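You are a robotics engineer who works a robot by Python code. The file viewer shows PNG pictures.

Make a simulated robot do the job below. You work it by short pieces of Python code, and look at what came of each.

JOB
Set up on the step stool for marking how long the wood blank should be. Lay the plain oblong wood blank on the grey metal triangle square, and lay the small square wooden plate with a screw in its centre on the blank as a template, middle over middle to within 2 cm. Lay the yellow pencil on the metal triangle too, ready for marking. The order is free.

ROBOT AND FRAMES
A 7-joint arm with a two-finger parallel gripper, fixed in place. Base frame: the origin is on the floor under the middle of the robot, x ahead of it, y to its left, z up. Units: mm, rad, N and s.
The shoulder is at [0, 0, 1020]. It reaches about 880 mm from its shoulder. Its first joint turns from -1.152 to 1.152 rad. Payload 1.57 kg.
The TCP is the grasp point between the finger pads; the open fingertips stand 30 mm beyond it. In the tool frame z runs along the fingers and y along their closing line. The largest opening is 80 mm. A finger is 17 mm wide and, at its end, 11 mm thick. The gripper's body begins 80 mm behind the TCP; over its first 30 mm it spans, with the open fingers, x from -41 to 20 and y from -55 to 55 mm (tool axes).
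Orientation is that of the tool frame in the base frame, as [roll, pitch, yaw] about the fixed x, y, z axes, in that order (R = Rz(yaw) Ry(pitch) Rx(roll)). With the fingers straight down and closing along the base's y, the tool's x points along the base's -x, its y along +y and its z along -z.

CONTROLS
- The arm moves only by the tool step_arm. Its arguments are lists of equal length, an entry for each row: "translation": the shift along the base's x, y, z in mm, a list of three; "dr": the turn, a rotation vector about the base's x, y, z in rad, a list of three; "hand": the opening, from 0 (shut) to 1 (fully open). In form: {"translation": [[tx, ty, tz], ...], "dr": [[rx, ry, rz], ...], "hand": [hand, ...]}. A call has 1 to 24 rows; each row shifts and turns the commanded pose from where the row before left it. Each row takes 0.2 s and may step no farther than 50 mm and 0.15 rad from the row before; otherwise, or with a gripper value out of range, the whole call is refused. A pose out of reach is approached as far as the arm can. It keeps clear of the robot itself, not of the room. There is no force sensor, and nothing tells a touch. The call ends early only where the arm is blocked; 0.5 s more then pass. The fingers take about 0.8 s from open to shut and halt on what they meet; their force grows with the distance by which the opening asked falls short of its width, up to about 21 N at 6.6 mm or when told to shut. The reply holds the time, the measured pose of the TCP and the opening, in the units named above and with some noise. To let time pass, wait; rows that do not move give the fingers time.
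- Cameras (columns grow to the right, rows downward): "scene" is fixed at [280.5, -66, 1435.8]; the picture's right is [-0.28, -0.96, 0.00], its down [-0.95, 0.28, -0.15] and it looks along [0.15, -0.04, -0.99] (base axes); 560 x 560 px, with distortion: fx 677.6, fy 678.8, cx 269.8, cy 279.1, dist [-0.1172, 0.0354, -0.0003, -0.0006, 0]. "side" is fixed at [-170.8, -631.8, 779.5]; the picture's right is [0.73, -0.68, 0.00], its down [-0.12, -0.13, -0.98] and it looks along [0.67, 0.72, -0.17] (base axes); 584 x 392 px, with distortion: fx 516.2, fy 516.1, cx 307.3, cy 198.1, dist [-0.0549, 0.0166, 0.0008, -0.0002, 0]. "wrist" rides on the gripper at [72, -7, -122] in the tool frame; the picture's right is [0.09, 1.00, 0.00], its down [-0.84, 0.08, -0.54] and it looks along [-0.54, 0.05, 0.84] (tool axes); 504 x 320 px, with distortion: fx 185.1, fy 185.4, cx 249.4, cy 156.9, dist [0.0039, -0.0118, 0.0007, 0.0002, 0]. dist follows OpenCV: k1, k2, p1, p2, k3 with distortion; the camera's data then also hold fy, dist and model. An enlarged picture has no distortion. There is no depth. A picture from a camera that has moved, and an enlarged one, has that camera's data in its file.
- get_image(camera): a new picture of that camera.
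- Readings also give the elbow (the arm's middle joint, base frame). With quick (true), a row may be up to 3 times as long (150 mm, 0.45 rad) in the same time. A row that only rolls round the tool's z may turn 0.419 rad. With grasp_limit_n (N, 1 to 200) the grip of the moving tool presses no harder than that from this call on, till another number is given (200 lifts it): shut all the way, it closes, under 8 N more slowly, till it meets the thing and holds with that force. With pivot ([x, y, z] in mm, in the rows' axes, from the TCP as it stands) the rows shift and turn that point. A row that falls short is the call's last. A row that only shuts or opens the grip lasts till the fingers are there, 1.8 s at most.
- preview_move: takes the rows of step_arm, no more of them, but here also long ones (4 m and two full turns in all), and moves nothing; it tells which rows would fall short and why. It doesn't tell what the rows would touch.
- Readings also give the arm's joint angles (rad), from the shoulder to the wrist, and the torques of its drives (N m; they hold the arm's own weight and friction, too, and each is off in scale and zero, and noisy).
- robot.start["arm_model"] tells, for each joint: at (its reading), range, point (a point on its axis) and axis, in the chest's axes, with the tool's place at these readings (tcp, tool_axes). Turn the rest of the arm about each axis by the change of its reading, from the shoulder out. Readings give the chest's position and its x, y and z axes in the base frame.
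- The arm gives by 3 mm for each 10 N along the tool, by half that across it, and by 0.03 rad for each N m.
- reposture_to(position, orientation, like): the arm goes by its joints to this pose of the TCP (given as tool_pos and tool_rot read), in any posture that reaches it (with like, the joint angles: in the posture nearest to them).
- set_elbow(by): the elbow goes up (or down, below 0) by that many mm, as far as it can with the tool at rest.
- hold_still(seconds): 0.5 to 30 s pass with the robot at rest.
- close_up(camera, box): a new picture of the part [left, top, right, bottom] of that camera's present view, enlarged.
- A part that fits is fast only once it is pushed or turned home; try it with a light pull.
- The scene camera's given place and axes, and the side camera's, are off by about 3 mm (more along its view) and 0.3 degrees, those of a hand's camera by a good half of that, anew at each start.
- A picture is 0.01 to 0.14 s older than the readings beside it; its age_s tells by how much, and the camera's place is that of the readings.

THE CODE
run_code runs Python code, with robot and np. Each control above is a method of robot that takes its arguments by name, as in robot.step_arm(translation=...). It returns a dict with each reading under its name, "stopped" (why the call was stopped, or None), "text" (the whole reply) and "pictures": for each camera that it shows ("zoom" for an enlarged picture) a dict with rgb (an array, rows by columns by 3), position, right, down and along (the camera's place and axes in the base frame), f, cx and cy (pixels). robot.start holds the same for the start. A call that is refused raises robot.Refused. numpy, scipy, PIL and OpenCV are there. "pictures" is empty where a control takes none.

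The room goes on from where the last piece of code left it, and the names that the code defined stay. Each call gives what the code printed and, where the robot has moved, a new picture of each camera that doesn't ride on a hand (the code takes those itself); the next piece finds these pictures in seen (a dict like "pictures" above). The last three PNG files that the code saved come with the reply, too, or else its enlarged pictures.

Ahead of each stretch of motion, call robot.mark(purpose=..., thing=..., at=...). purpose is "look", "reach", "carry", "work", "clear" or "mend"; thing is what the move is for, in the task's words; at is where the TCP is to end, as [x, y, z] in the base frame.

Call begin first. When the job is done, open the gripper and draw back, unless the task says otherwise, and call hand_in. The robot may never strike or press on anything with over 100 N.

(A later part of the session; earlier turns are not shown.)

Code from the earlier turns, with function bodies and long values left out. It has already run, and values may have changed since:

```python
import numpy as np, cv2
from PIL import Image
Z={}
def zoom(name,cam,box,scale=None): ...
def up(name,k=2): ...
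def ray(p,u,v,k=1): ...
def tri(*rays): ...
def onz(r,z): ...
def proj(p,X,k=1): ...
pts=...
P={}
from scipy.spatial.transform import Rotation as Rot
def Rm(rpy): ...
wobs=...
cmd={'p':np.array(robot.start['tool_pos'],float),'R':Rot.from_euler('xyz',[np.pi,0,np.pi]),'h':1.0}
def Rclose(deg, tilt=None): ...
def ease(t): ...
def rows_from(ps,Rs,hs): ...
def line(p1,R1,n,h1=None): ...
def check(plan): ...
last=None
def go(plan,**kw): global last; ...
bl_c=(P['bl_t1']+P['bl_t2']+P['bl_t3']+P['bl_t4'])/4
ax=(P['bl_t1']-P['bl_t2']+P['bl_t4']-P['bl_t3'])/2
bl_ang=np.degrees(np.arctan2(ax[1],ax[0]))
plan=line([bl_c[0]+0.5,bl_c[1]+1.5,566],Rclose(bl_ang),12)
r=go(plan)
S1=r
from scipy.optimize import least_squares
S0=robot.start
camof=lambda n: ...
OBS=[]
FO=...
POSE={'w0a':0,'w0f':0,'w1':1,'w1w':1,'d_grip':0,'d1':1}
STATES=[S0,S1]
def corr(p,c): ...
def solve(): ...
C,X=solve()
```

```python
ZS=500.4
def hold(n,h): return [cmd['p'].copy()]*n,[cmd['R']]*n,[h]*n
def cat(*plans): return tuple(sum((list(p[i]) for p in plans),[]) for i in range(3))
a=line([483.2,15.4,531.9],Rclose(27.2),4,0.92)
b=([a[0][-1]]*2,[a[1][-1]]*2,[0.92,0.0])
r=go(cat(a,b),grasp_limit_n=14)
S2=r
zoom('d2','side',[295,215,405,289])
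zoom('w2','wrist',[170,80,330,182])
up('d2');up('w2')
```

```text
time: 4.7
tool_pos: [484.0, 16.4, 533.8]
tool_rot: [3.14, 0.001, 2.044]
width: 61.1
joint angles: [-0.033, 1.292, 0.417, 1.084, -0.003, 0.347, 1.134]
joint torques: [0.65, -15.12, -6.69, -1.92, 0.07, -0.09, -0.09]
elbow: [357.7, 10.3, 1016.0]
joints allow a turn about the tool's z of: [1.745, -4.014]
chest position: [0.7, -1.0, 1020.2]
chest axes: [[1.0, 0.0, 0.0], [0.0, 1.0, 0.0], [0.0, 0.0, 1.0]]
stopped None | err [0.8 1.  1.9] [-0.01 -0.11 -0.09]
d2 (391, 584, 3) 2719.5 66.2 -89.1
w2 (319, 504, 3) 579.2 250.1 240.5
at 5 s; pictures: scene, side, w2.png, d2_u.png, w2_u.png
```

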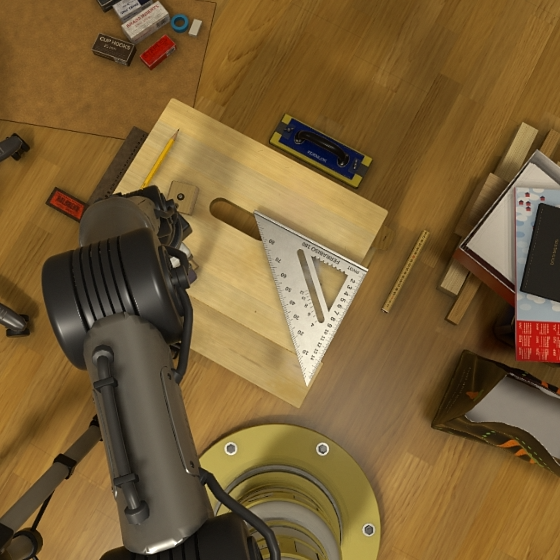

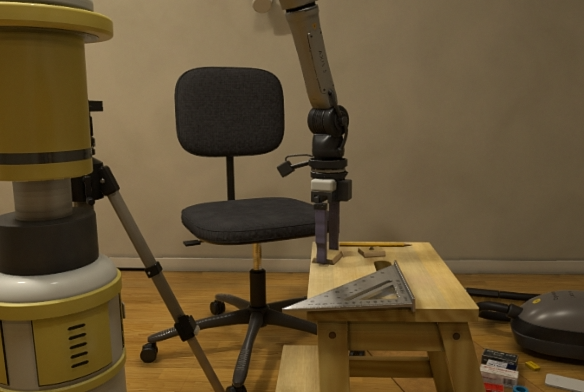

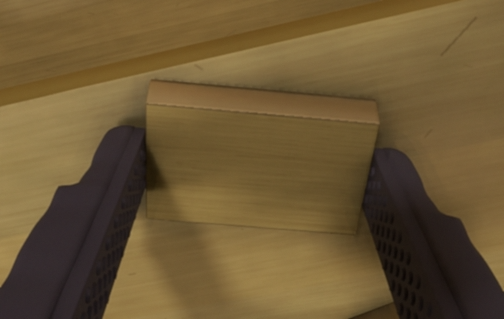

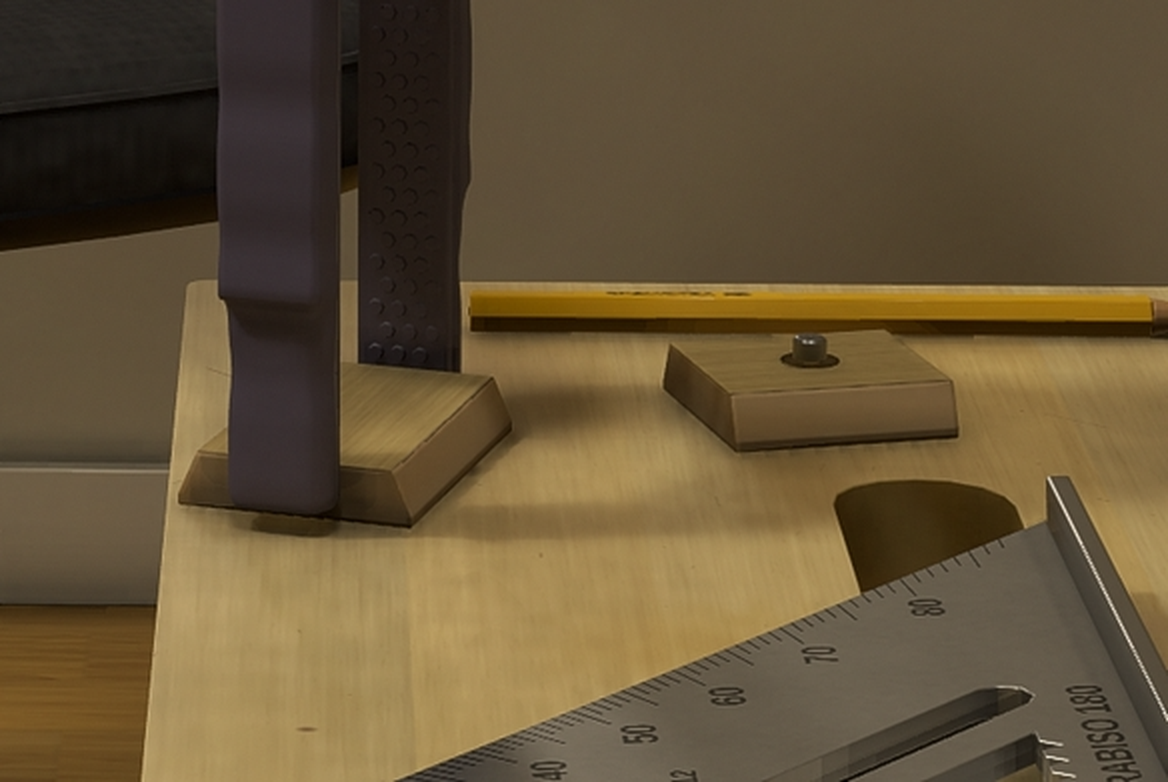

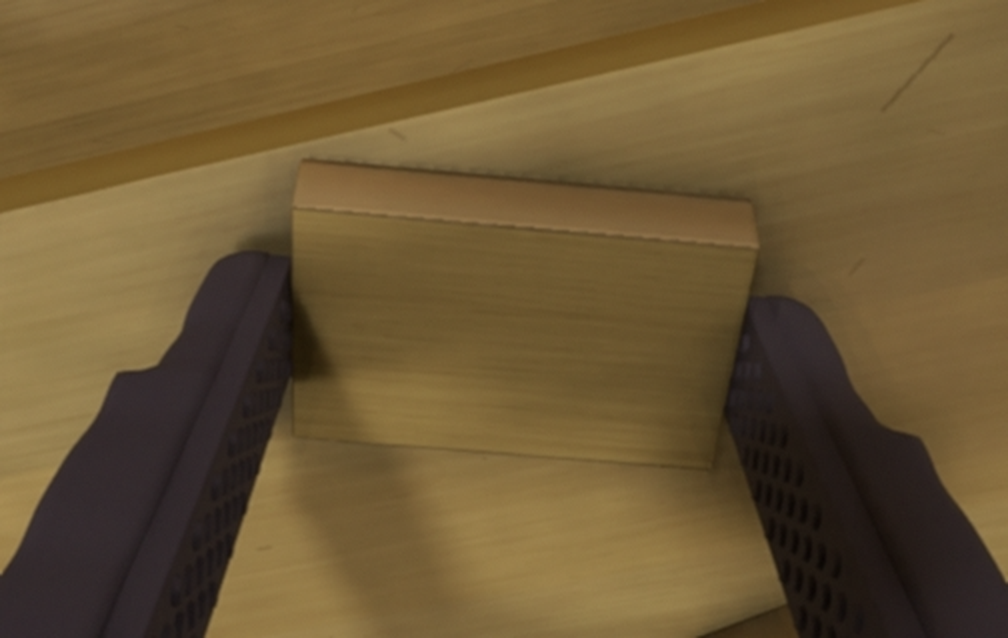

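```python
rs=[robot.get_image(camera='wrist') for i in range(5)]
print(rs[0].keys())
if 'tool_pos' in rs[0]: print(np.array([q['tool_pos'] for q in rs]))
TB,TA,TT=X['tr_B'].copy(),X['tr_A'].copy(),X['tr_tip'].copy()
TT[2]-=0.5;TB[2]-=0.2
eu=(TA-TB)/np.linalg.norm(TA-TB);ev=TT-TB;ev-=eu*(ev@eu);ev/=np.linalg.norm(ev);nn=np.cross(eu,ev)
print(eu,ev,nn,np.degrees(np.arccos(nn[2])))
def ztri(x,y): return TB[2]-(nn[0]*(x-TB[0])+nn[1]*(y-TB[1]))/nn[2]
cs=corr(Z['s_tri'],C['scene'])
im=cv2.resize(Z['s_tri']['rgb'],None,fx=2,fy=2,interpolation=cv2.INTER_CUBIC)
def poly(im,c,Ws,col,k=2):
    q=np.array([proj(c,W,k) for W in Ws]).round().astype(np.int32);cv2.polylines(im,[q],True,col,1,cv2.LINE_AA)
def rect(cx,cy,ang,L,Wd,off=0):
    a=np.radians(ang);e1=np.array([np.cos(a),np.sin(a)]);e2=np.array([-e1[1],e1[0]]);o=[]
    for s,t in((1,1),(1,-1),(-1,-1),(-1,1)):
        q=np.array([cx,cy])+e1*(off+s*L/2)+e2*t*Wd/2;o.append([q[0],q[1],ztri(*q)])
    return o
BL=(422,-136.5,0.6)
poly(im,cs,rect(*BL,61,41),(255,0,0))
for s in(1,-1):poly(im,cs,rect(*BL,11,17,s*41),(255,0,255))
pc=TB+16*eu+84*ev;print(pc)
poly(im,cs,rect(pc[0],pc[1],-44.3,149,8),(0,0,255))
for s in(1,-1):poly(im,cs,rect(pc[0],pc[1],45.7,11,17,s*15),(0,128,255))
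Image.fromarray(im).save('plan.png')
```

```text
dict_keys(['stopped', 'text', 'taken', 'pictures'])
[ 0.7   0.72 -0.  ] [-0.71  0.7  -0.05] [-0.04  0.04  1.  ] 3.0724598228455213
[ 342.08 -168.46  508.31]
at 5 s; pictures: plan.png
```

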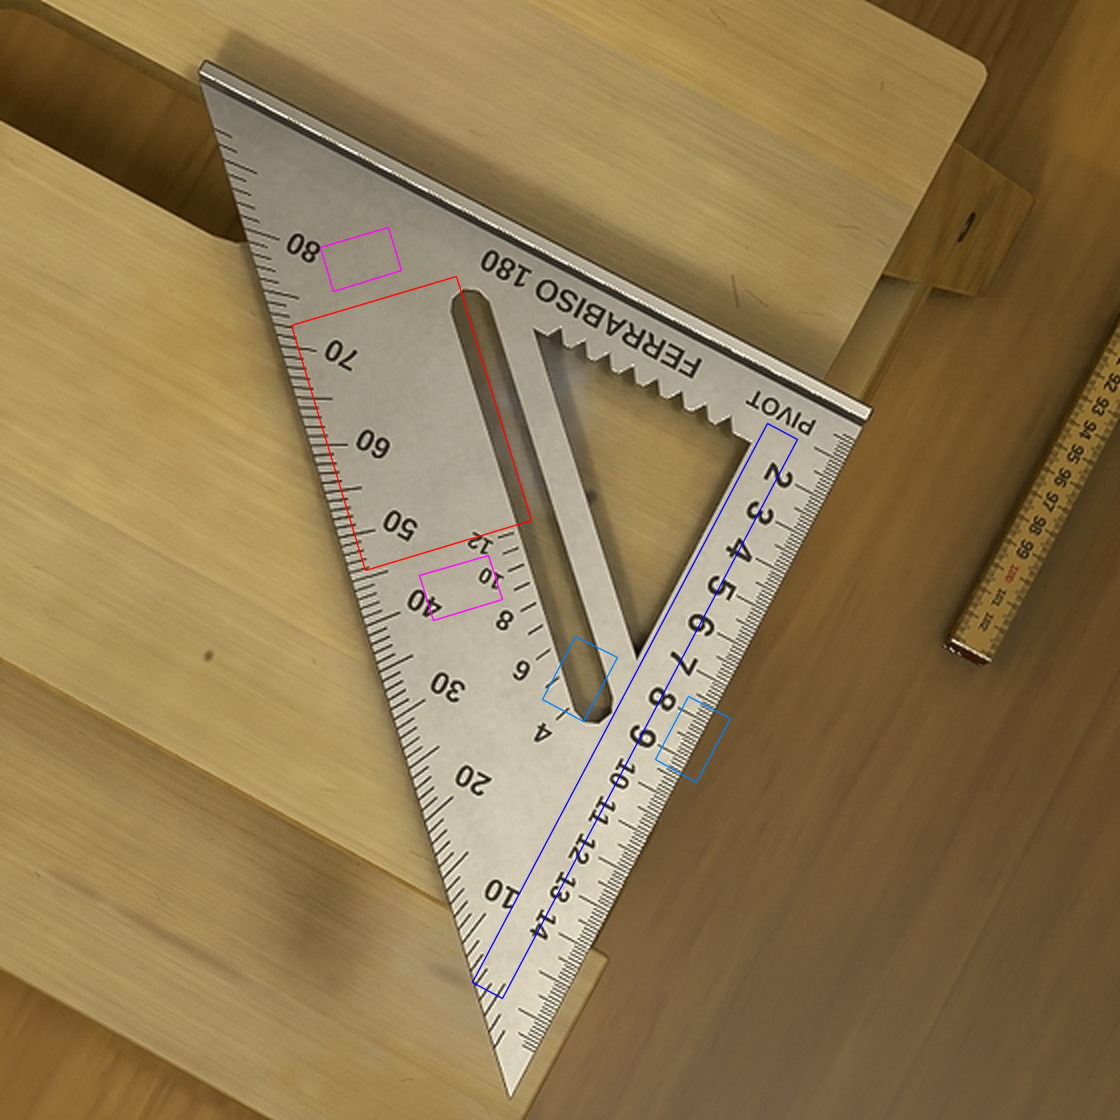

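```python
tilt=Rot.from_rotvec(np.cross([0,0,1],nn)/np.linalg.norm(np.cross([0,0,1],nn))*np.arccos(nn[2]))
def arc(p1,R1,n,up0=55,up1=55,h1=None,hs=(0.25,0.8),rs=(0.12,0.88)):
    p0,R0_,h0=cmd['p'],cmd['R'],cmd['h'];p1=np.array(p1,float);h1=h0 if h1 is None else h1
    c1=p0+[0,0,up0];c2=p1+[0,0,up1];rv=(R1*R0_.inv()).as_rotvec()
    tt=np.linspace(0,1,400)[:,None]
    # quintic Bezier with doubled inner points: leaves and arrives upright
    from math import comb
    cp=[p0,p0+[0,0,up0*0.6],c1,c2,p1+[0,0,up1*0.6],p1]
    B=sum(comb(5,i)*tt**i*(1-tt)**(5-i)*cp[i] for i in range(6))
    L=np.r_[0,np.cumsum(np.linalg.norm(np.diff(B,axis=0),axis=1))];L/=L[-1]
    ps=[];Rs=[];H=[]
    for i in range(n):
        t=(i+1)/n;s=ease(t)
        ps.append(np.array([np.interp(s,L,B[:,j]) for j in range(3)]))
        Rs.append(Rot.from_rotvec(rv*ease(np.clip((t-rs[0])/(rs[1]-rs[0]),0,1)))*R0_)
        H.append(h0+(h1-h0)*np.clip((t-hs[0])/(hs[1]-hs[0]),0,1))
    return ps,Rs,H
Rb=Rclose(0.6,tilt)
bl_place=np.array([BL[0],BL[1],ztri(BL[0],BL[1])])
tcp_b=bl_place+nn*33.2
print(bl_place,tcp_b)
plan=arc(tcp_b+[0,0,4],Rb,13,up0=60,up1=50)
print(np.array(plan[0]))
check(plan)
```

```text
[ 422.   -136.5   510.17] [ 420.73 -135.26  543.33]
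[[ 483.2    15.39  534.98]
 [ 483.     14.92  544.02]
 [ 481.16   10.48  557.58]
 [ 475.68   -2.73  570.  ]
 [ 467.62  -22.18  578.13]
 [ 458.29  -44.67  582.8 ]
 [ 448.53  -68.2   584.63]
 [ 439.04  -91.09  583.73]
 [ 430.53 -111.63  579.72]
 [ 423.97 -127.44  571.48]
 [ 421.08 -134.41  559.4 ]
 [ 420.73 -135.24  550.41]
 [ 420.73 -135.26  547.33]]
rows 13 max step 25.5 max turn 0.074
every row is in reach
at 5 s; pictures: scene, side
```

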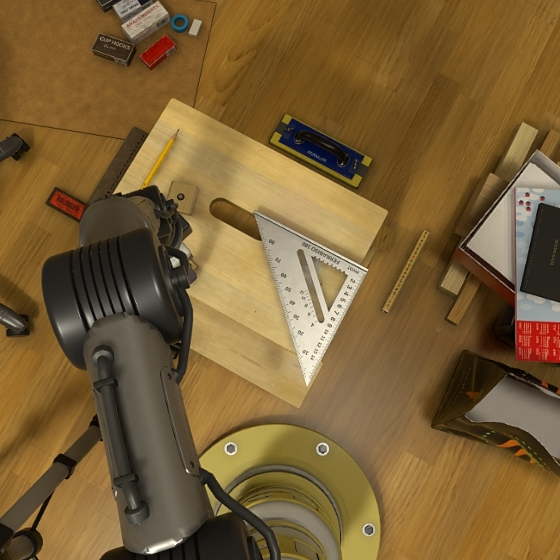

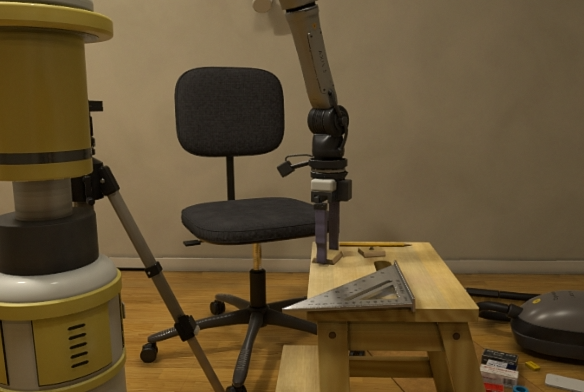

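```python
robot.mark(purpose='carry',thing='plain oblong wood blank',at=tcp_b.round(1).tolist())
r=go(plan);S3=r
zoom('d3','side',[325,245,422,310])
zoom('w3','wrist',[150,70,350,197])
up('d3');up('w3')
```

```text
time: 7.8
tool_pos: [422.1, -136.7, 549.3]
tool_rot: [3.104, 0.033, 1.579]
width: 32.0
joint angles: [0.302, 1.127, 0.559, 1.255, -0.136, 0.155, 1.393]
joint torques: [0.69, -11.12, -5.72, -2.09, -0.08, -0.15, 0.01]
elbow: [330.7, -104.8, 1048.3]
joints allow a turn about the tool's z of: [1.571, -4.538]
chest position: [0.7, -1.0, 1020.2]
chest axes: [[1.0, 0.0, 0.0], [0.0, 1.0, 0.0], [0.0, 0.0, 1.0]]
stopped None | err [ 1.37 -1.44  1.97] [ 0.28  0.02 -0.09]
d3 (391, 584, 3) 3084.3 -105.6 -280.3
w3 (319, 504, 3) 464.9 250.5 218.4
at 8 s; pictures: scene, side, w3.png, d3_u.png, w3_u.png
```

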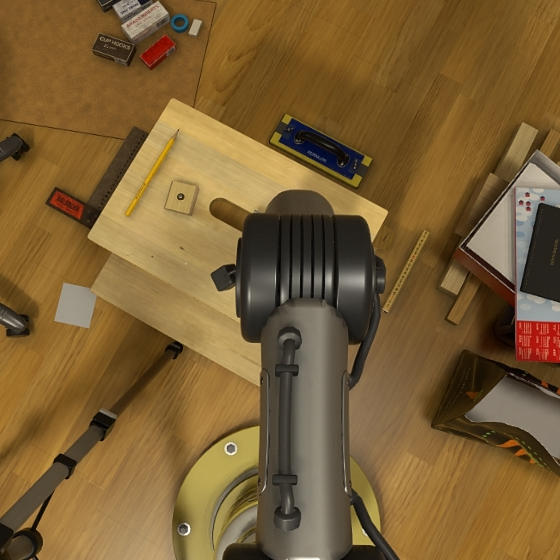

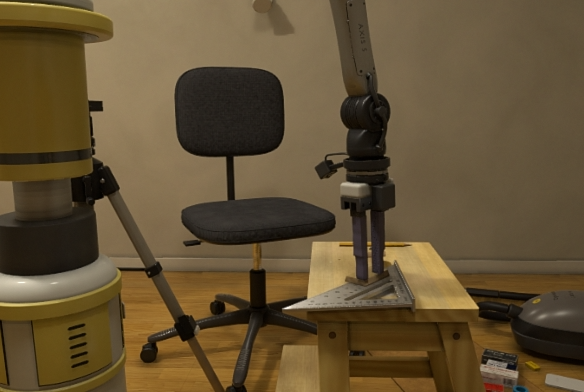

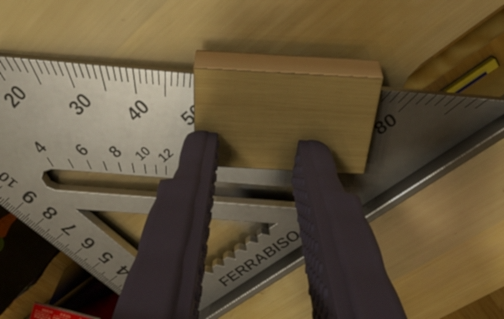

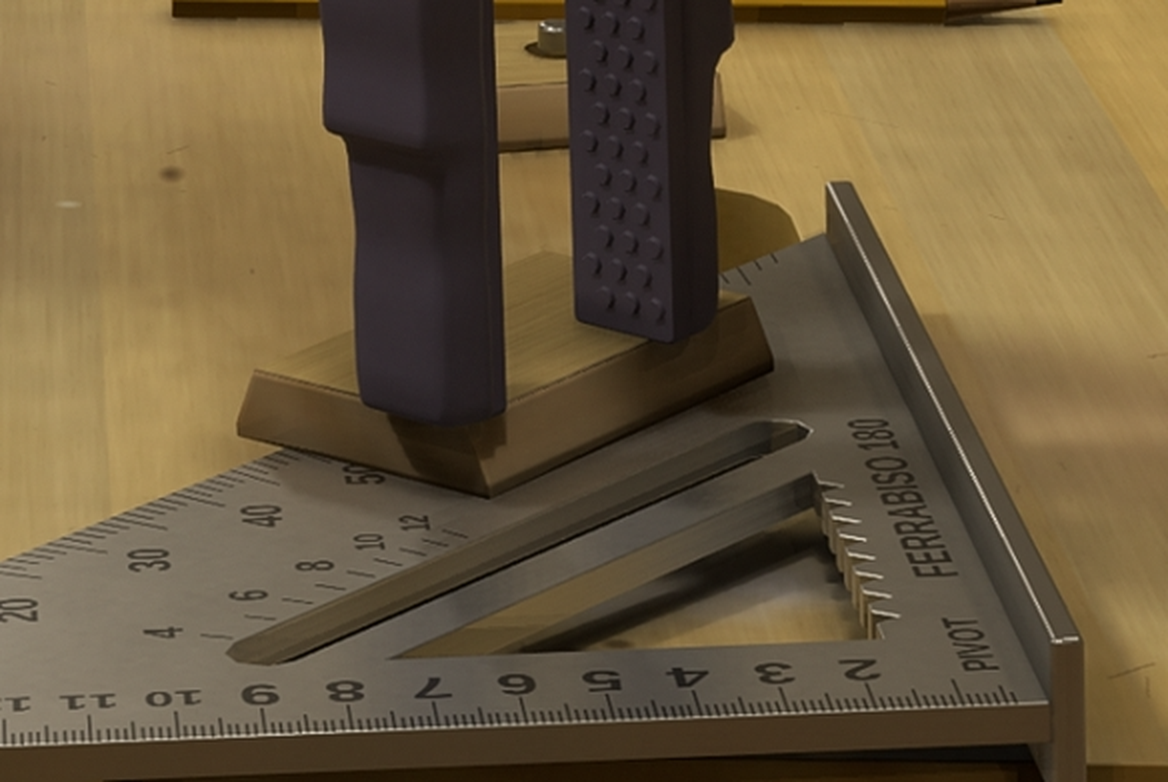

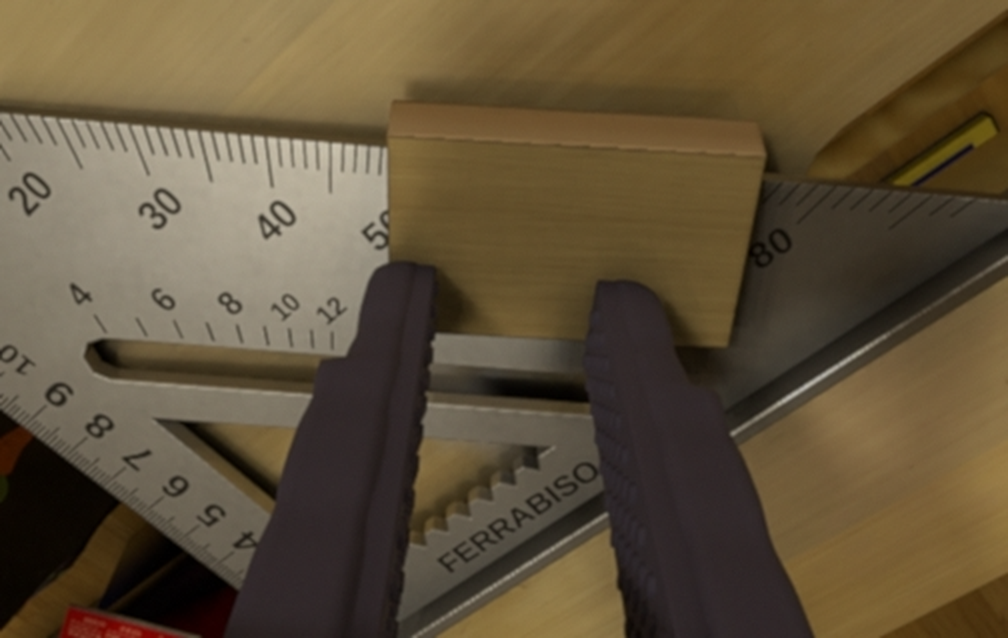

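```python
cw=corr(Z['w3'],C['wrist']);cd=corr(Z['d3'],C['side'])
o={'t_near_in':((481,428),None),'t_near_out':((254,370),(388,135)),'t_far_in':((750,297),(728,346)),'t_far_out':((549,251),(766,156)),'b_near_out':((237,436),(393,101))}
B3={}
for n,(d,w_) in o.items():
    if w_ is None: continue
    Xp,e=tri(ray(cd,*d,2),ray(cw,*w_,2));B3[n]=Xp;print(n,Xp,e,'above face',round(Xp[2]-ztri(*Xp[:2]),2))
def ontri(r,h=0):
    o_,d=r;return o_+d*(((TB+nn*h)-o_)@nn)/(d@nn)
for n,d in {'b_near_in':(491,497),'b_far_in':(774,371),'b_near_out':(237,436)}.items(): print(n,ontri(ray(cd,*d,2)))
for n in('tr_lipA','tr_lipB','tr_B','tr_A','hole_c'): print(n,proj(cd,X[n],2),proj(cw,X[n],2))
tp=np.array(S3['tool_pos']);R3=Rm(S3['tool_rot'])
for sy in(1,-1):
    for sx in(1,-1):
        W=tp+R3@np.array([sx*8.2,sy*17,30]);print(sx,sy,W,proj(cd,W,2),proj(cw,W,2),round(W[2]-ztri(*W[:2]),2))
zoom('d3b','side',[275,250,430,330]);up('d3b')
zoom('w3b','wrist',[215,105,299,158]);up('w3b')
```

```text
t_near_out [ 401.17 -107.58  518.  ] [1.05, 1.05] above face 9.71
t_far_in [ 463.98 -138.99  521.75] [1.01, 1.01] above face 9.87
t_far_out [ 462.59 -105.04  520.26] [0.58, 0.58] above face 9.71
b_near_out [ 401.21 -104.82  508.29] [1.13, 1.13] above face 0.1
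b_near_in [ 403.41 -144.89  509.78]
b_far_in [ 463.3  -142.78  511.99]
b_near_out [ 400.38 -104.06  508.13]
tr_lipA [849.19 181.7 ] [1061.36  230.21]
tr_lipB [1078.88  639.42] [331.33 692.52]
tr_B [1048.2   702.97] [327.03 659.87]
tr_A [825.99 234.02] [1028.66  203.24]
hole_c [393.2  656.94] [140.13 418.16]
1 1 [ 440.16 -129.32  519.71] [585.02 330.33] [602.68 277.77] 9.11
-1 1 [ 440.29 -145.71  520.25] [683.59 355.37] [589.31 360.14] 9.03
1 -1 [ 406.18 -129.65  518.43] [415.87 398.12] [408.68 260.8 ] 9.12
-1 -1 [ 406.32 -146.04  518.97] [514.75 424.92] [405.3  344.85] 9.04
d3b (391, 584, 3) 1934.5 121.2 -150.4
w3b (319, 504, 3) 1111.0 206.5 311.5
at 9 s; pictures: d3b_u.png, w3b.png, w3b_u.png
```

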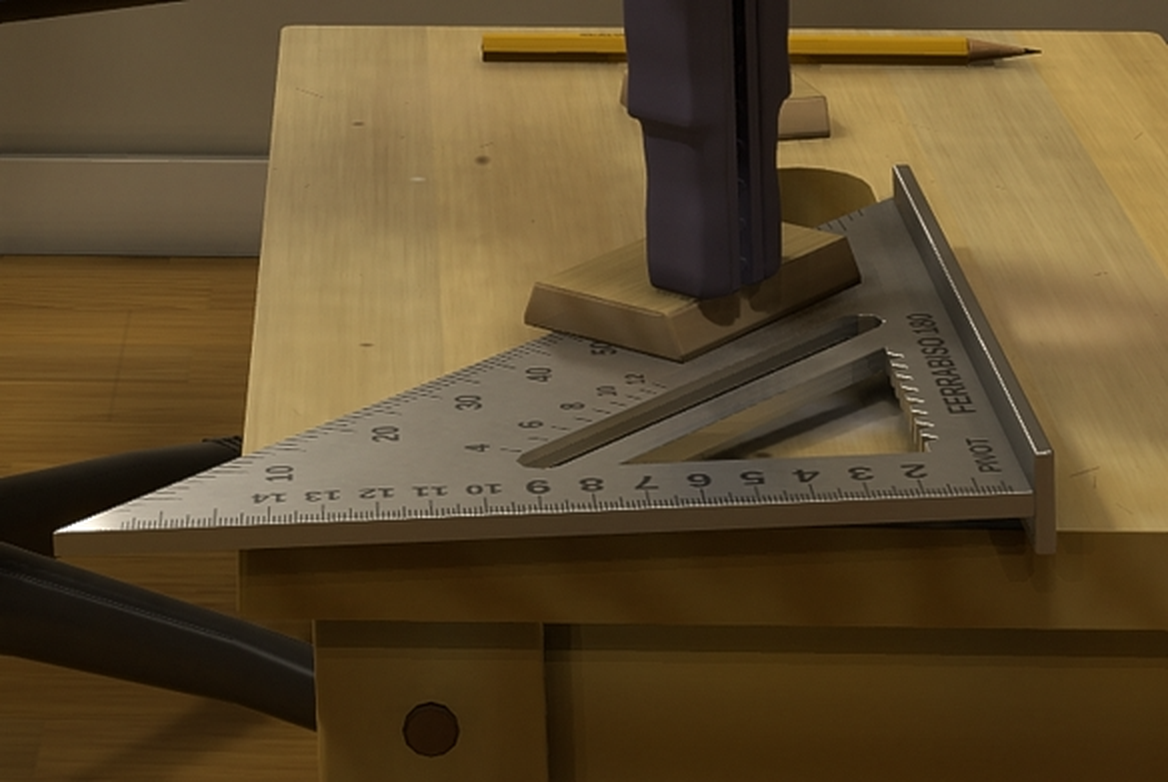

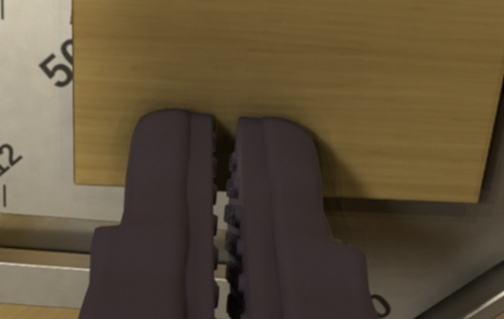

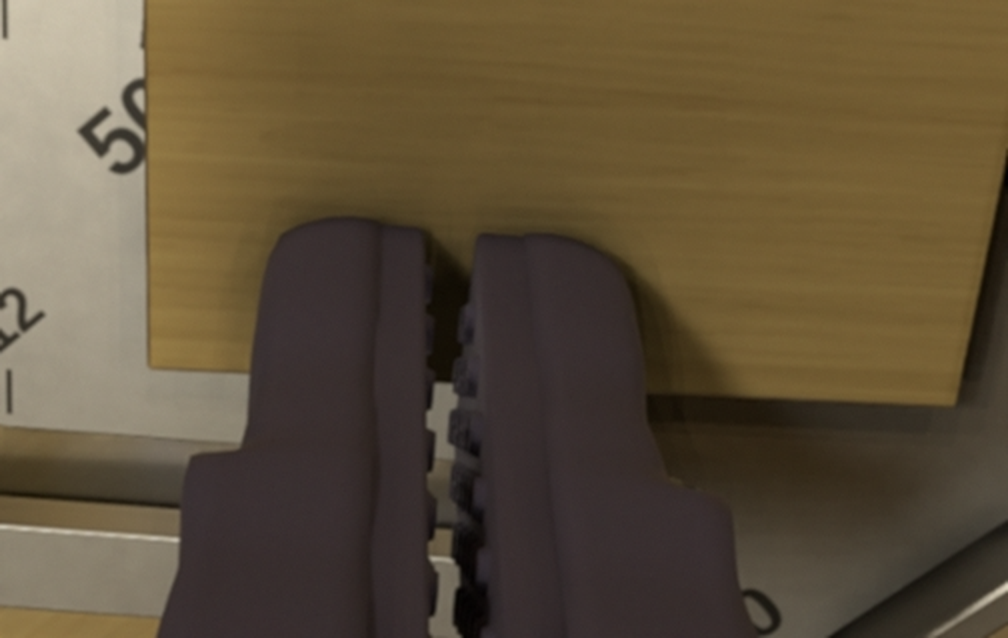

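```python
STATES=[S0,S1,S2,S3]
POSE.update({'w2':2,'d2':2,'w3':3,'d3':3,'w3b':3})
for n,(d,w_) in {'n_t_no':((254,370),(388,135)),'n_t_fi':((750,297),(728,346)),'n_t_fo':((549,251),(766,156)),'n_b_no':((237,436),(393,101))}.items():
    P[n]=tri(ray(cd,*d,2),ray(cw,*w_,2))[0];OBS+= [('d3',n,*d,2,1.5),('w3',n,*w_,2,2)]
OBS+=[('w3','hole_c',156,420,2,2.5)]
for n,(d,w_) in {'g_t1':((494,377),(712,468)),'g_t2':((391,471),(293,437)),'g_t3':((197,451),(293,207)),'g_b3':((179,503),(301,159))}.items():
    P[n]=P['bl_'+n[2:]].copy();OBS+=[('d2',n,*d,2,1.5),('w2',n,*w_,2,2)]
# slot's near end and marks seen by both the scene camera and the hand camera
FO+=[('d3',S3,(8.5,16),576,317),('d3',S3,(-8.5,16),672,343),('w3',S3,(8.5,16),597,281),('w3',S3,(8.5,-16),436,266),('w2',S2,(8.5,-30.55),290,257),('w2',S2,(8.5,30.55),750,297)]
import inspect
def solve(ps=0.9,pa=0.2):
    names=list(P);ns=len(STATES)
    def unpack(x):
        C={'scene':x[0:6],'side':x[6:12],'wrist':x[12:18]};F=x[18:21];E=x[21:21+6*ns].reshape(ns,6)
        return C,F,E,dict(zip(names,x[21+6*ns:].reshape(-1,3)))
    def cam(a,C,E):
        p=corr(Z[a],C[camof(a)])
        if camof(a)=='wrist':
            i=POSE[a];t=np.array(STATES[i]['tool_pos']);Q=Rot.from_rotvec(np.radians(E[i,3:])).as_matrix()
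            p['position']=t+E[i,:3]+Q@(p['position']-t)
            for kx in('right','down','along'):p[kx]=Q@p[kx]
        return p
    def res(x):
        C,F,E,X=unpack(x);r=[];cs={}
        for a,n,u,v,k,s in OBS:
            if a not in cs: cs[a]=cam(a,C,E)
            r+=list((proj(cs[a],X[n],k)-[u,v])/s)
        for a,S,(fx,fy),u,v in FO:
            if a not in cs: cs[a]=cam(a,C,E)
            i=POSE[a];Q=Rot.from_rotvec(np.radians(E[i,3:])).as_matrix()
            W=np.array(S['tool_pos'])+E[i,:3]+Q@Rm(S['tool_rot'])@np.array([fx+np.sign(fx)*F[0],fy+np.sign(fy)*F[1],30+F[2]])
            r+=list((proj(cs[a],W,2)-[u,v])/2.5)
        for c in('scene','side'): r+=list(C[c]/[2.5,2.5,5,.25,.25,.25])
        r+=list(C['wrist']/[1.5,1.5,2.5,.15,.15,.15]);r+=list(F/[.7,.7,.7]);r+=list((E/([ps]*3+[pa]*3)).ravel())
        for a,b in SAMEZ: r.append((X[a][2]-X[b][2])/0.15)
        for n,h in ONTRI:
            nn_=np.cross(X['tr_A']-X['tr_B'],X['tr_tip']-X['tr_B']);nn_/=np.linalg.norm(nn_);r.append(((X[n]-X['tr_B'])@nn_-h)/0.3)
        return np.array(r)
    x0=np.r_[np.zeros(21+6*ns),np.concatenate([P[n] for n in names])]
    s=least_squares(res,x0,loss='soft_l1');C,F,E,X=unpack(s.x)
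    print('rms',np.sqrt(np.mean(s.fun**2)),C,F);print(E)
    for n in names:print(n,X[n])
    return C,X,E
SAMEZ=[('g_t1','bl_t1'),('g_t2','bl_t2'),('g_t3','bl_t3'),('g_b3','bl_b3'),('bl_t1','bl_t2'),('bl_t1','bl_t3'),('bl_t1','bl_t4'),('pl_t1','pl_t3'),('pl_t2','pl_t4'),('pl_b3','bl_b3'),('tr_A','tr_B')]
ONTRI=[('n_b_no',0),('n_t_no',9.4),('n_t_fi',9.4),('n_t_fo',9.4)]
C,X,E=solve()
```

```text
rms 0.9167425469111233 {'scene': array([ 0.39, -0.06, -4.73,  0.03,  0.  , -0.32]), 'side': array([ 0.19,  1.74,  2.69, -0.04, -0.08,  0.05]), 'wrist': array([-1.65, -0.7 , -0.56, -0.01, -0.01, -0.03])} [-0.5   1.22 -0.13]
[[ 0.44 -0.03  0.07  0.03 -0.05  0.09]
 [ 0.32 -0.55 -0.28 -0.01 -0.01 -0.01]
 [ 0.    0.05 -0.42  0.01 -0.01 -0.02]
 [-1.21  0.56  0.97  0.03  0.05 -0.06]]
pen_tip [671.12 -41.79 503.66]
pen_end [565.54  63.44 503.59]
pl_t1 [594.94 -13.67 509.79]
pl_t2 [577.33 -43.38 509.52]
pl_t3 [541.53 -22.6  509.84]
pl_t4 [559.26   7.38 509.44]
pl_b2 [575.6  -46.55 500.36]
pl_b3 [540.   -25.6  500.32]
pl_b4 [561.26  10.43 500.06]
screw [568.17 -17.95 514.41]
bl_t1 [518.35  13.64 509.7 ]
bl_t2 [463.85 -14.67 509.71]
bl_t3 [448.    16.42 509.7 ]
bl_t4 [502.46  44.26 509.72]
bl_b1 [520.21  10.76 500.52]
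bl_b2 [465.09 -17.54 500.39]
bl_b3 [446.2   19.16 500.3 ]
tr_tip [ 263.48 -115.23  503.18]
tr_lipA [ 517.96 -113.95  519.91]
tr_lipB [ 393.23 -241.79  520.13]
tr_B [ 391.21 -239.35  512.37]
tr_A [ 515.2  -112.21  512.38]
hole_c [ 354.   -173.12  508.99]
stool_nl [551.17 126.83 499.5 ]
stool_fl [721.32 -43.62 500.3 ]
stool_fr [ 468.94 -297.31  499.69]
n_t_no [ 400.4  -107.71  517.49]
n_t_fi [ 463.72 -139.11  520.87]
n_t_fo [ 462.55 -105.1   519.58]
n_b_no [ 400.4  -104.89  507.84]
g_t1 [519.68  14.4  509.67]
g_t2 [464.46 -13.93 509.74]
g_t3 [448.78  17.07 509.71]
g_b3 [447.05  19.82 500.29]
at 9 s; pictures: none, as the robot has not moved
```

```python
TB,TA,TT=X['tr_B'].copy(),X['tr_A'].copy(),X['tr_tip'].copy()
eu=(TA-TB)/np.linalg.norm(TA-TB);ev=TT-TB;ev-=eu*(ev@eu);ev/=np.linalg.norm(ev);nn=np.cross(eu,ev)
tilt=Rot.from_rotvec(np.cross([0,0,1],nn)/np.linalg.norm(np.cross([0,0,1],nn))*np.arccos(nn[2]))
nb=(X['n_t_no']+X['n_t_fi'])/2-nn*9.4
g=nb+nn*30.8;print(nb,g,np.degrees(np.arccos(nn[2])))
robot.mark(purpose='mend',thing='plain oblong wood blank',at=g.round(1).tolist())
p0=cmd['p'];top=g+nn*14;top[2]=554.0
Rg=Rclose(2.4,tilt)
ss=[0.0,0.15,0.5,0.85,1.0]
ps=[np.r_[p0[:2]+(top[:2]-p0[:2])*s,z] for s,z in zip(ss,[552,555,556,555.5,554])]
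Rs=[Rot.from_rotvec((Rg*cmd['R'].inv()).as_rotvec()*s)*cmd['R'] for s in ss]
r=go((ps,Rs,[0.92]*5),grasp_limit_n=200);S4=r
zoom('d4','side',[325,245,422,310])
zoom('w4','wrist',[170,80,330,182])
up('d4');up('w4')
```

```text
[ 432.41 -123.75  509.79] [ 431.27 -122.64  540.55] 2.955741802242975
time: 10.1
tool_pos: [430.9, -123.2, 554.3]
tool_rot: [3.107, 0.036, 1.607]
width: 74.2
joint angles: [0.267, 1.119, 0.553, 1.253, -0.138, 0.173, 1.401]
joint torques: [0.55, -13.46, -6.75, -1.81, 0.1, 0.02, -0.1]
elbow: [336.0, -89.9, 1055.2]
joints allow a turn about the tool's z of: [1.571, -4.538]
chest position: [0.7, -1.0, 1020.2]
chest axes: [[1.0, 0.0, 0.0], [0.0, 1.0, 0.0], [0.0, 0.0, 1.0]]
stopped None | err [ 0.15 -1.06  0.3 ] [ 0.08  0.05 -0.29]
d4 (391, 584, 3) 3084.3 -105.6 -280.3
w4 (319, 504, 3) 579.2 250.1 240.5
at 10 s; pictures: scene, side, w4.png, d4_u.png, w4_u.png
```

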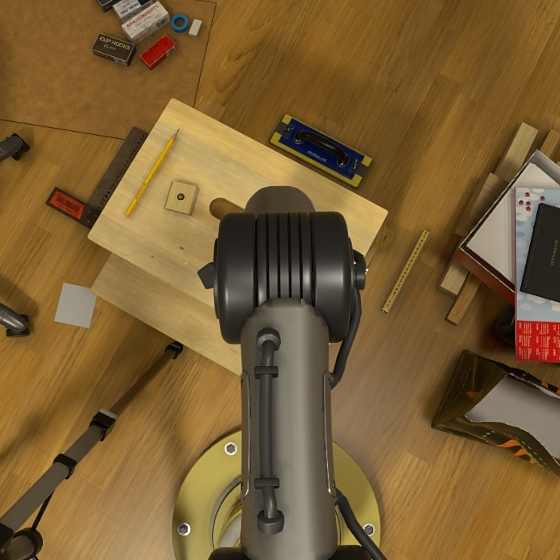

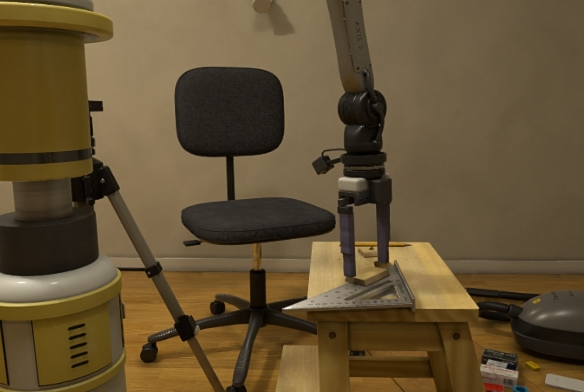

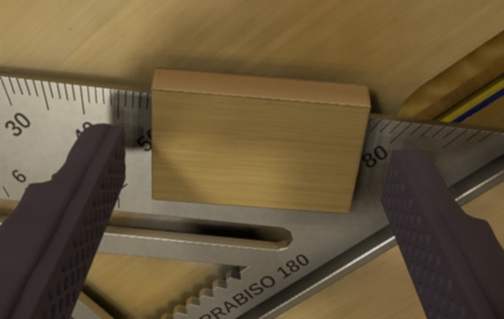

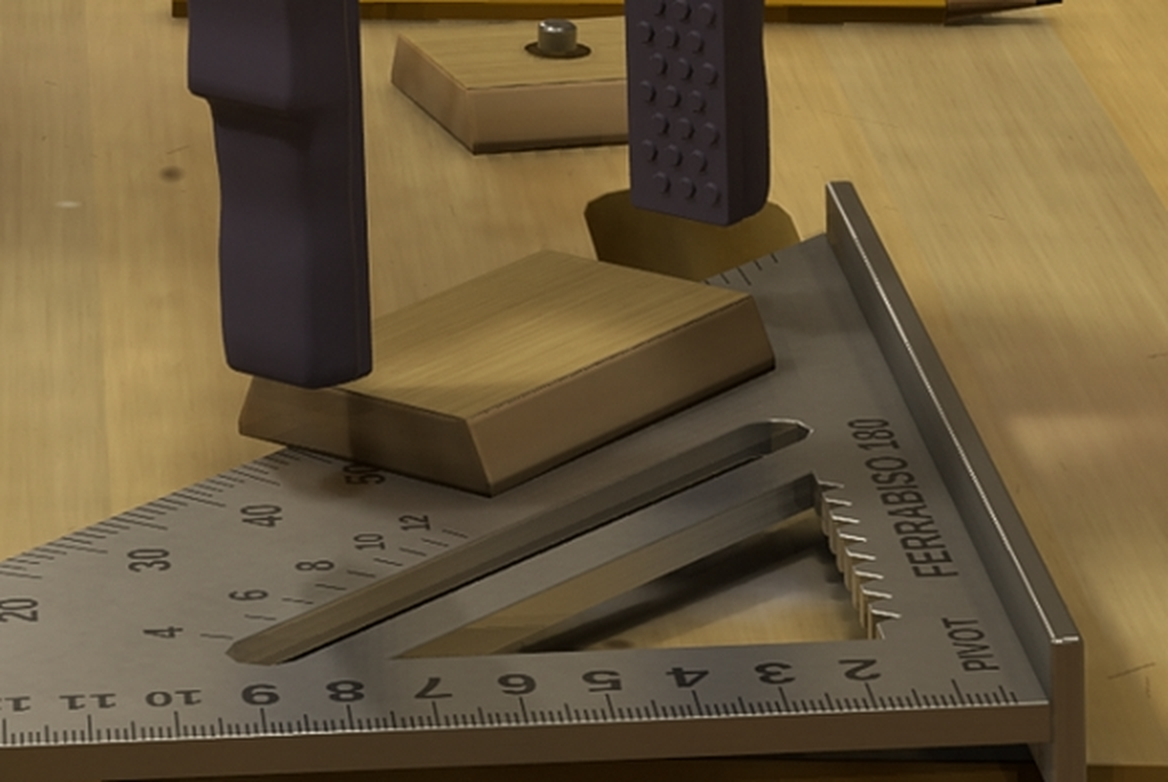

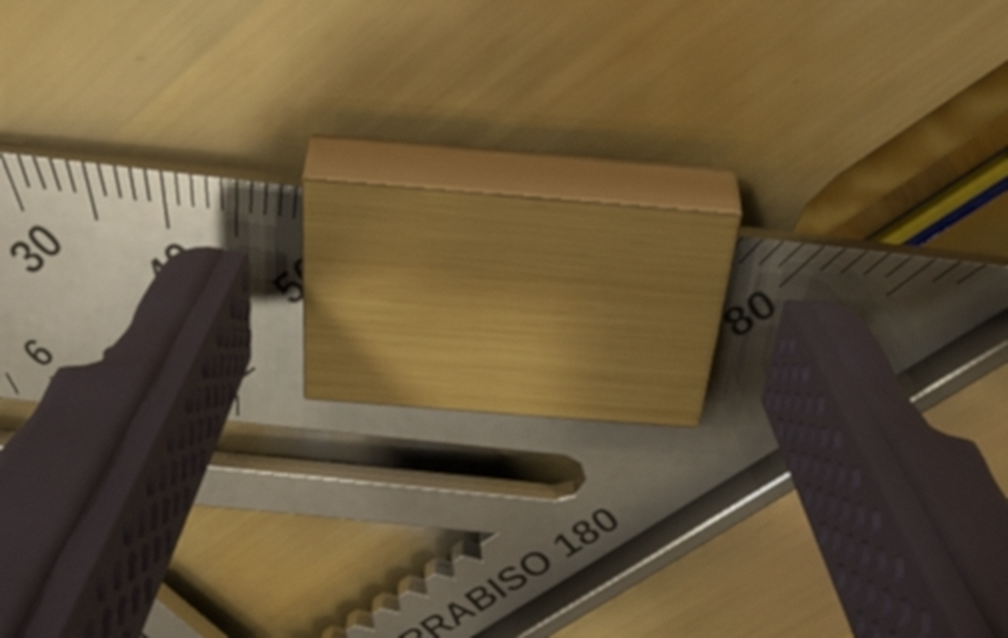

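```python
def pnp_tool(name,S,uv,model):
    c=corr(Z[name],C['wrist']);t=np.array(S['tool_pos']);R=Rm(S['tool_rot'])
    def res(x):
        Q=Rot.from_rotvec([x[4],x[5],x[3]]).as_matrix()
        r=[proj(c,t+R@(x[:3]+Q@m),2)-u for m,u in zip(model,np.array(uv,float))]
        return np.r_[np.concatenate(r),x[4]*100,x[5]*100]
    s=least_squares(res,[0,0,30,0,0,0]);print(name,'top centre in tool',s.x[:3],'angles',np.degrees(s.x[3:]),'res',np.abs(s.fun).max().round(1));return s.x
MB=np.array([[17.3,-30.6,0],[17.3,30.6,0],[-17.3,30.6,0],[-17.3,-30.6,0]])
pnp_tool('w1',S1,[(326,132),(719,168),(682,366),(324,336)],MB)
pnp_tool('w2',S2,[(293,207),(759,247),(712,468),(293,437)],MB)
pnp_tool('w4',S4,[(304,179),(741,213),(699,425),(306,398)],MB)
cd=corr(Z['d4'],C['side']);tp=np.array(S4['tool_pos']);R4=Rm(S4['tool_rot'])
for sx in(1,-1):
    W=tp+R4@np.array([sx*8,38.3,29.9]);print(W,proj(cd,W,2),W[2]-ztri(*W[:2]))
```

```text
w1 top centre in tool [ 0.7   0.11 56.25] angles [-0.19 -0.26 -0.14] res 0.8
w2 top centre in tool [-0.15 -0.38 22.48] angles [-0.22  0.08 -0.11] res 1.3
w4 top centre in tool [ 1.3   0.81 33.98] angles [-0.77  0.1   0.1 ] res 0.5
[ 469.93 -114.81  525.47] [639.26 214.21] 14.674067086173295
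[ 470.51 -130.79  526.05] [734.53 234.95] 14.6528732161388
at 10 s; pictures: none, as the robot has not moved
```

```python
a=line(cmd['p']-nn*14.4+[0.6,0.6,0],Rg,3,0.92)
b=([a[0][-1]]*3,[a[1][-1]]*3,[0.92,0.0,0.0])
r=go(cat(a,b));S5=r
zoom('d5','side',[325,245,422,310])
zoom('w5','wrist',[170,80,330,182])
up('d5');up('w5')
```

```text
time: 11.9
tool_pos: [432.2, -122.4, 540.3]
tool_rot: [3.107, 0.036, 1.613]
width: 61.1
joint angles: [0.265, 1.166, 0.545, 1.211, -0.133, 0.176, 1.391]
joint torques: [0.58, -13.77, -6.52, -1.84, 0.0, -0.04, -0.07]
elbow: [339.9, -90.4, 1040.0]
joints allow a turn about the tool's z of: [1.571, -4.538]
chest position: [0.7, -1.0, 1020.2]
chest axes: [[1.0, 0.0, 0.0], [0.0, 1.0, 0.0], [0.0, 0.0, 1.0]]
stopped None | err [ 0.31 -0.34  0.68] [0.08 0.05 0.05]
d5 (391, 584, 3) 3084.3 -105.6 -280.3
w5 (319, 504, 3) 579.2 250.1 240.5
at 12 s; pictures: scene, side, w5.png, d5_u.png, w5_u.png
```

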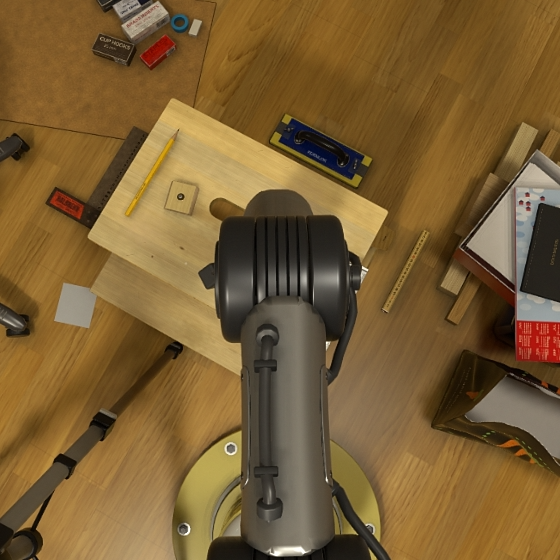

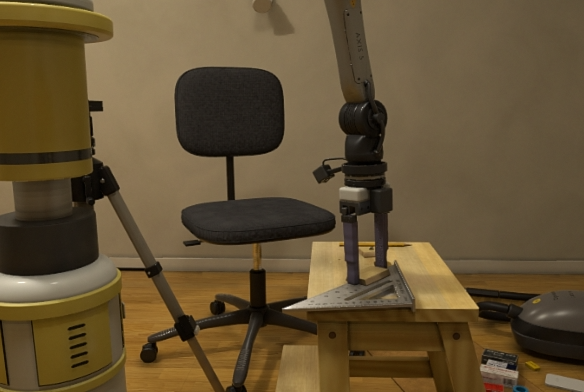

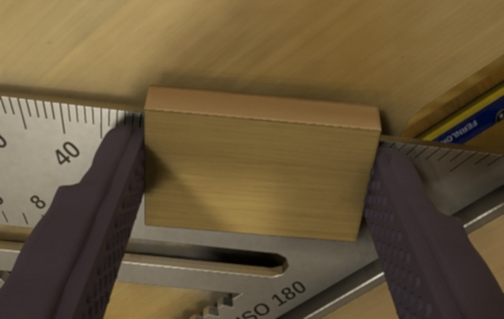

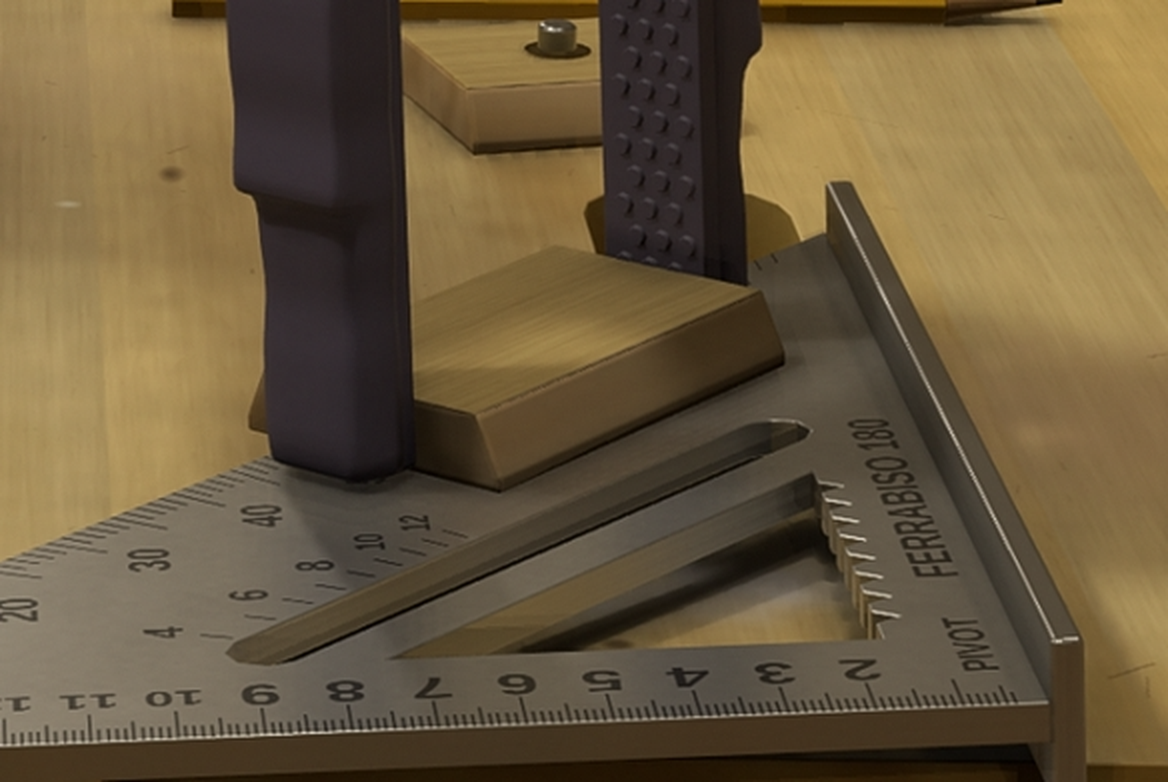

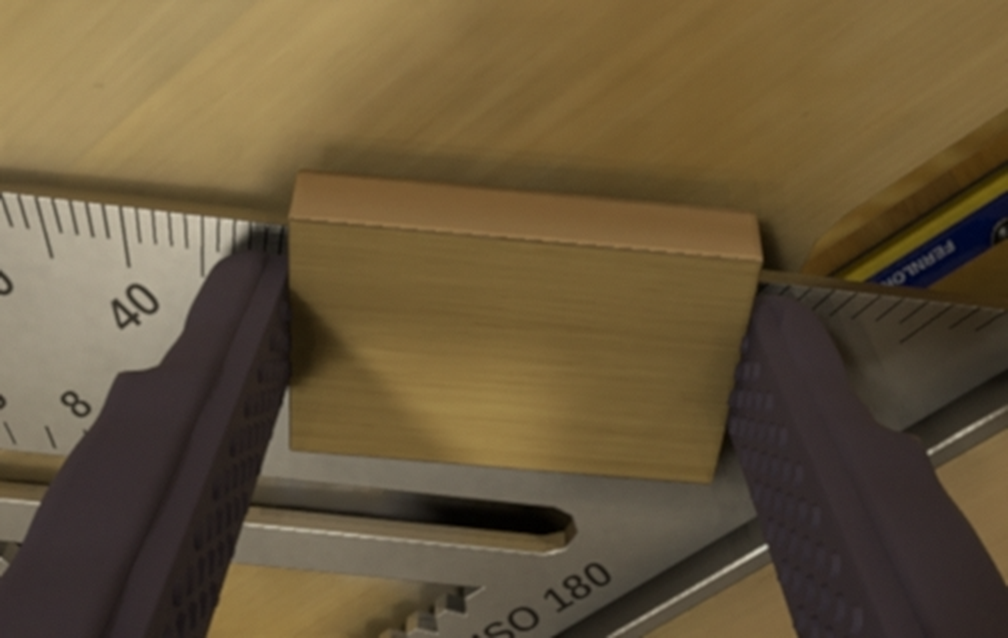

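```python
pnp_tool('w5',S5,[(289,216),(763,261),(712,482),(290,449)],MB)
d=np.array([-9.0,-11.5,0]);d[2]=-(nn[0]*d[0]+nn[1]*d[1])/nn[2]
tgt=cmd['p']+d
robot.mark(purpose='mend',thing='plain oblong wood blank',at=tgt.round(1).tolist())
plan=arc(tgt,Rclose(0.6,tilt),6,up0=9,up1=9)
print(np.array(plan[0]))
r=go(plan);S6=r
zoom('d6','side',[325,245,422,310])
zoom('w6','wrist',[170,80,330,182])
up('d6');up('w6')
```

```text
w5 top centre in tool [ 0.88  0.88 18.59] angles [ 0.16 -0.02  0.16] res 0.9
[[ 431.87 -122.08  541.23]
 [ 430.85 -123.38  545.17]
 [ 427.4  -127.79  546.97]
 [ 423.93 -132.22  545.24]
 [ 422.91 -133.53  541.31]
 [ 422.89 -133.56  539.7 ]]
time: 13.5
tool_pos: [424.6, -133.7, 540.3]
tool_rot: [3.105, 0.035, 1.581]
width: 61.1
joint angles: [0.295, 1.154, 0.562, 1.223, -0.143, 0.159, 1.407]
joint torques: [-0.04, -13.17, -6.26, -1.71, 0.0, 0.06, -0.03]
elbow: [331.3, -99.8, 1040.8]
joints allow a turn about the tool's z of: [1.571, -4.538]
chest position: [0.7, -1.0, 1020.2]
chest axes: [[1.0, 0.0, 0.0], [0.0, 1.0, 0.0], [0.0, 0.0, 1.0]]
stopped None | err [ 1.71 -0.14  0.6 ] [0.08 0.   0.02]
d6 (391, 584, 3) 3084.3 -105.6 -280.3
w6 (319, 504, 3) 579.2 250.1 240.5
at 13 s; pictures: scene, side, w6.png, d6_u.png, w6_u.png
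```

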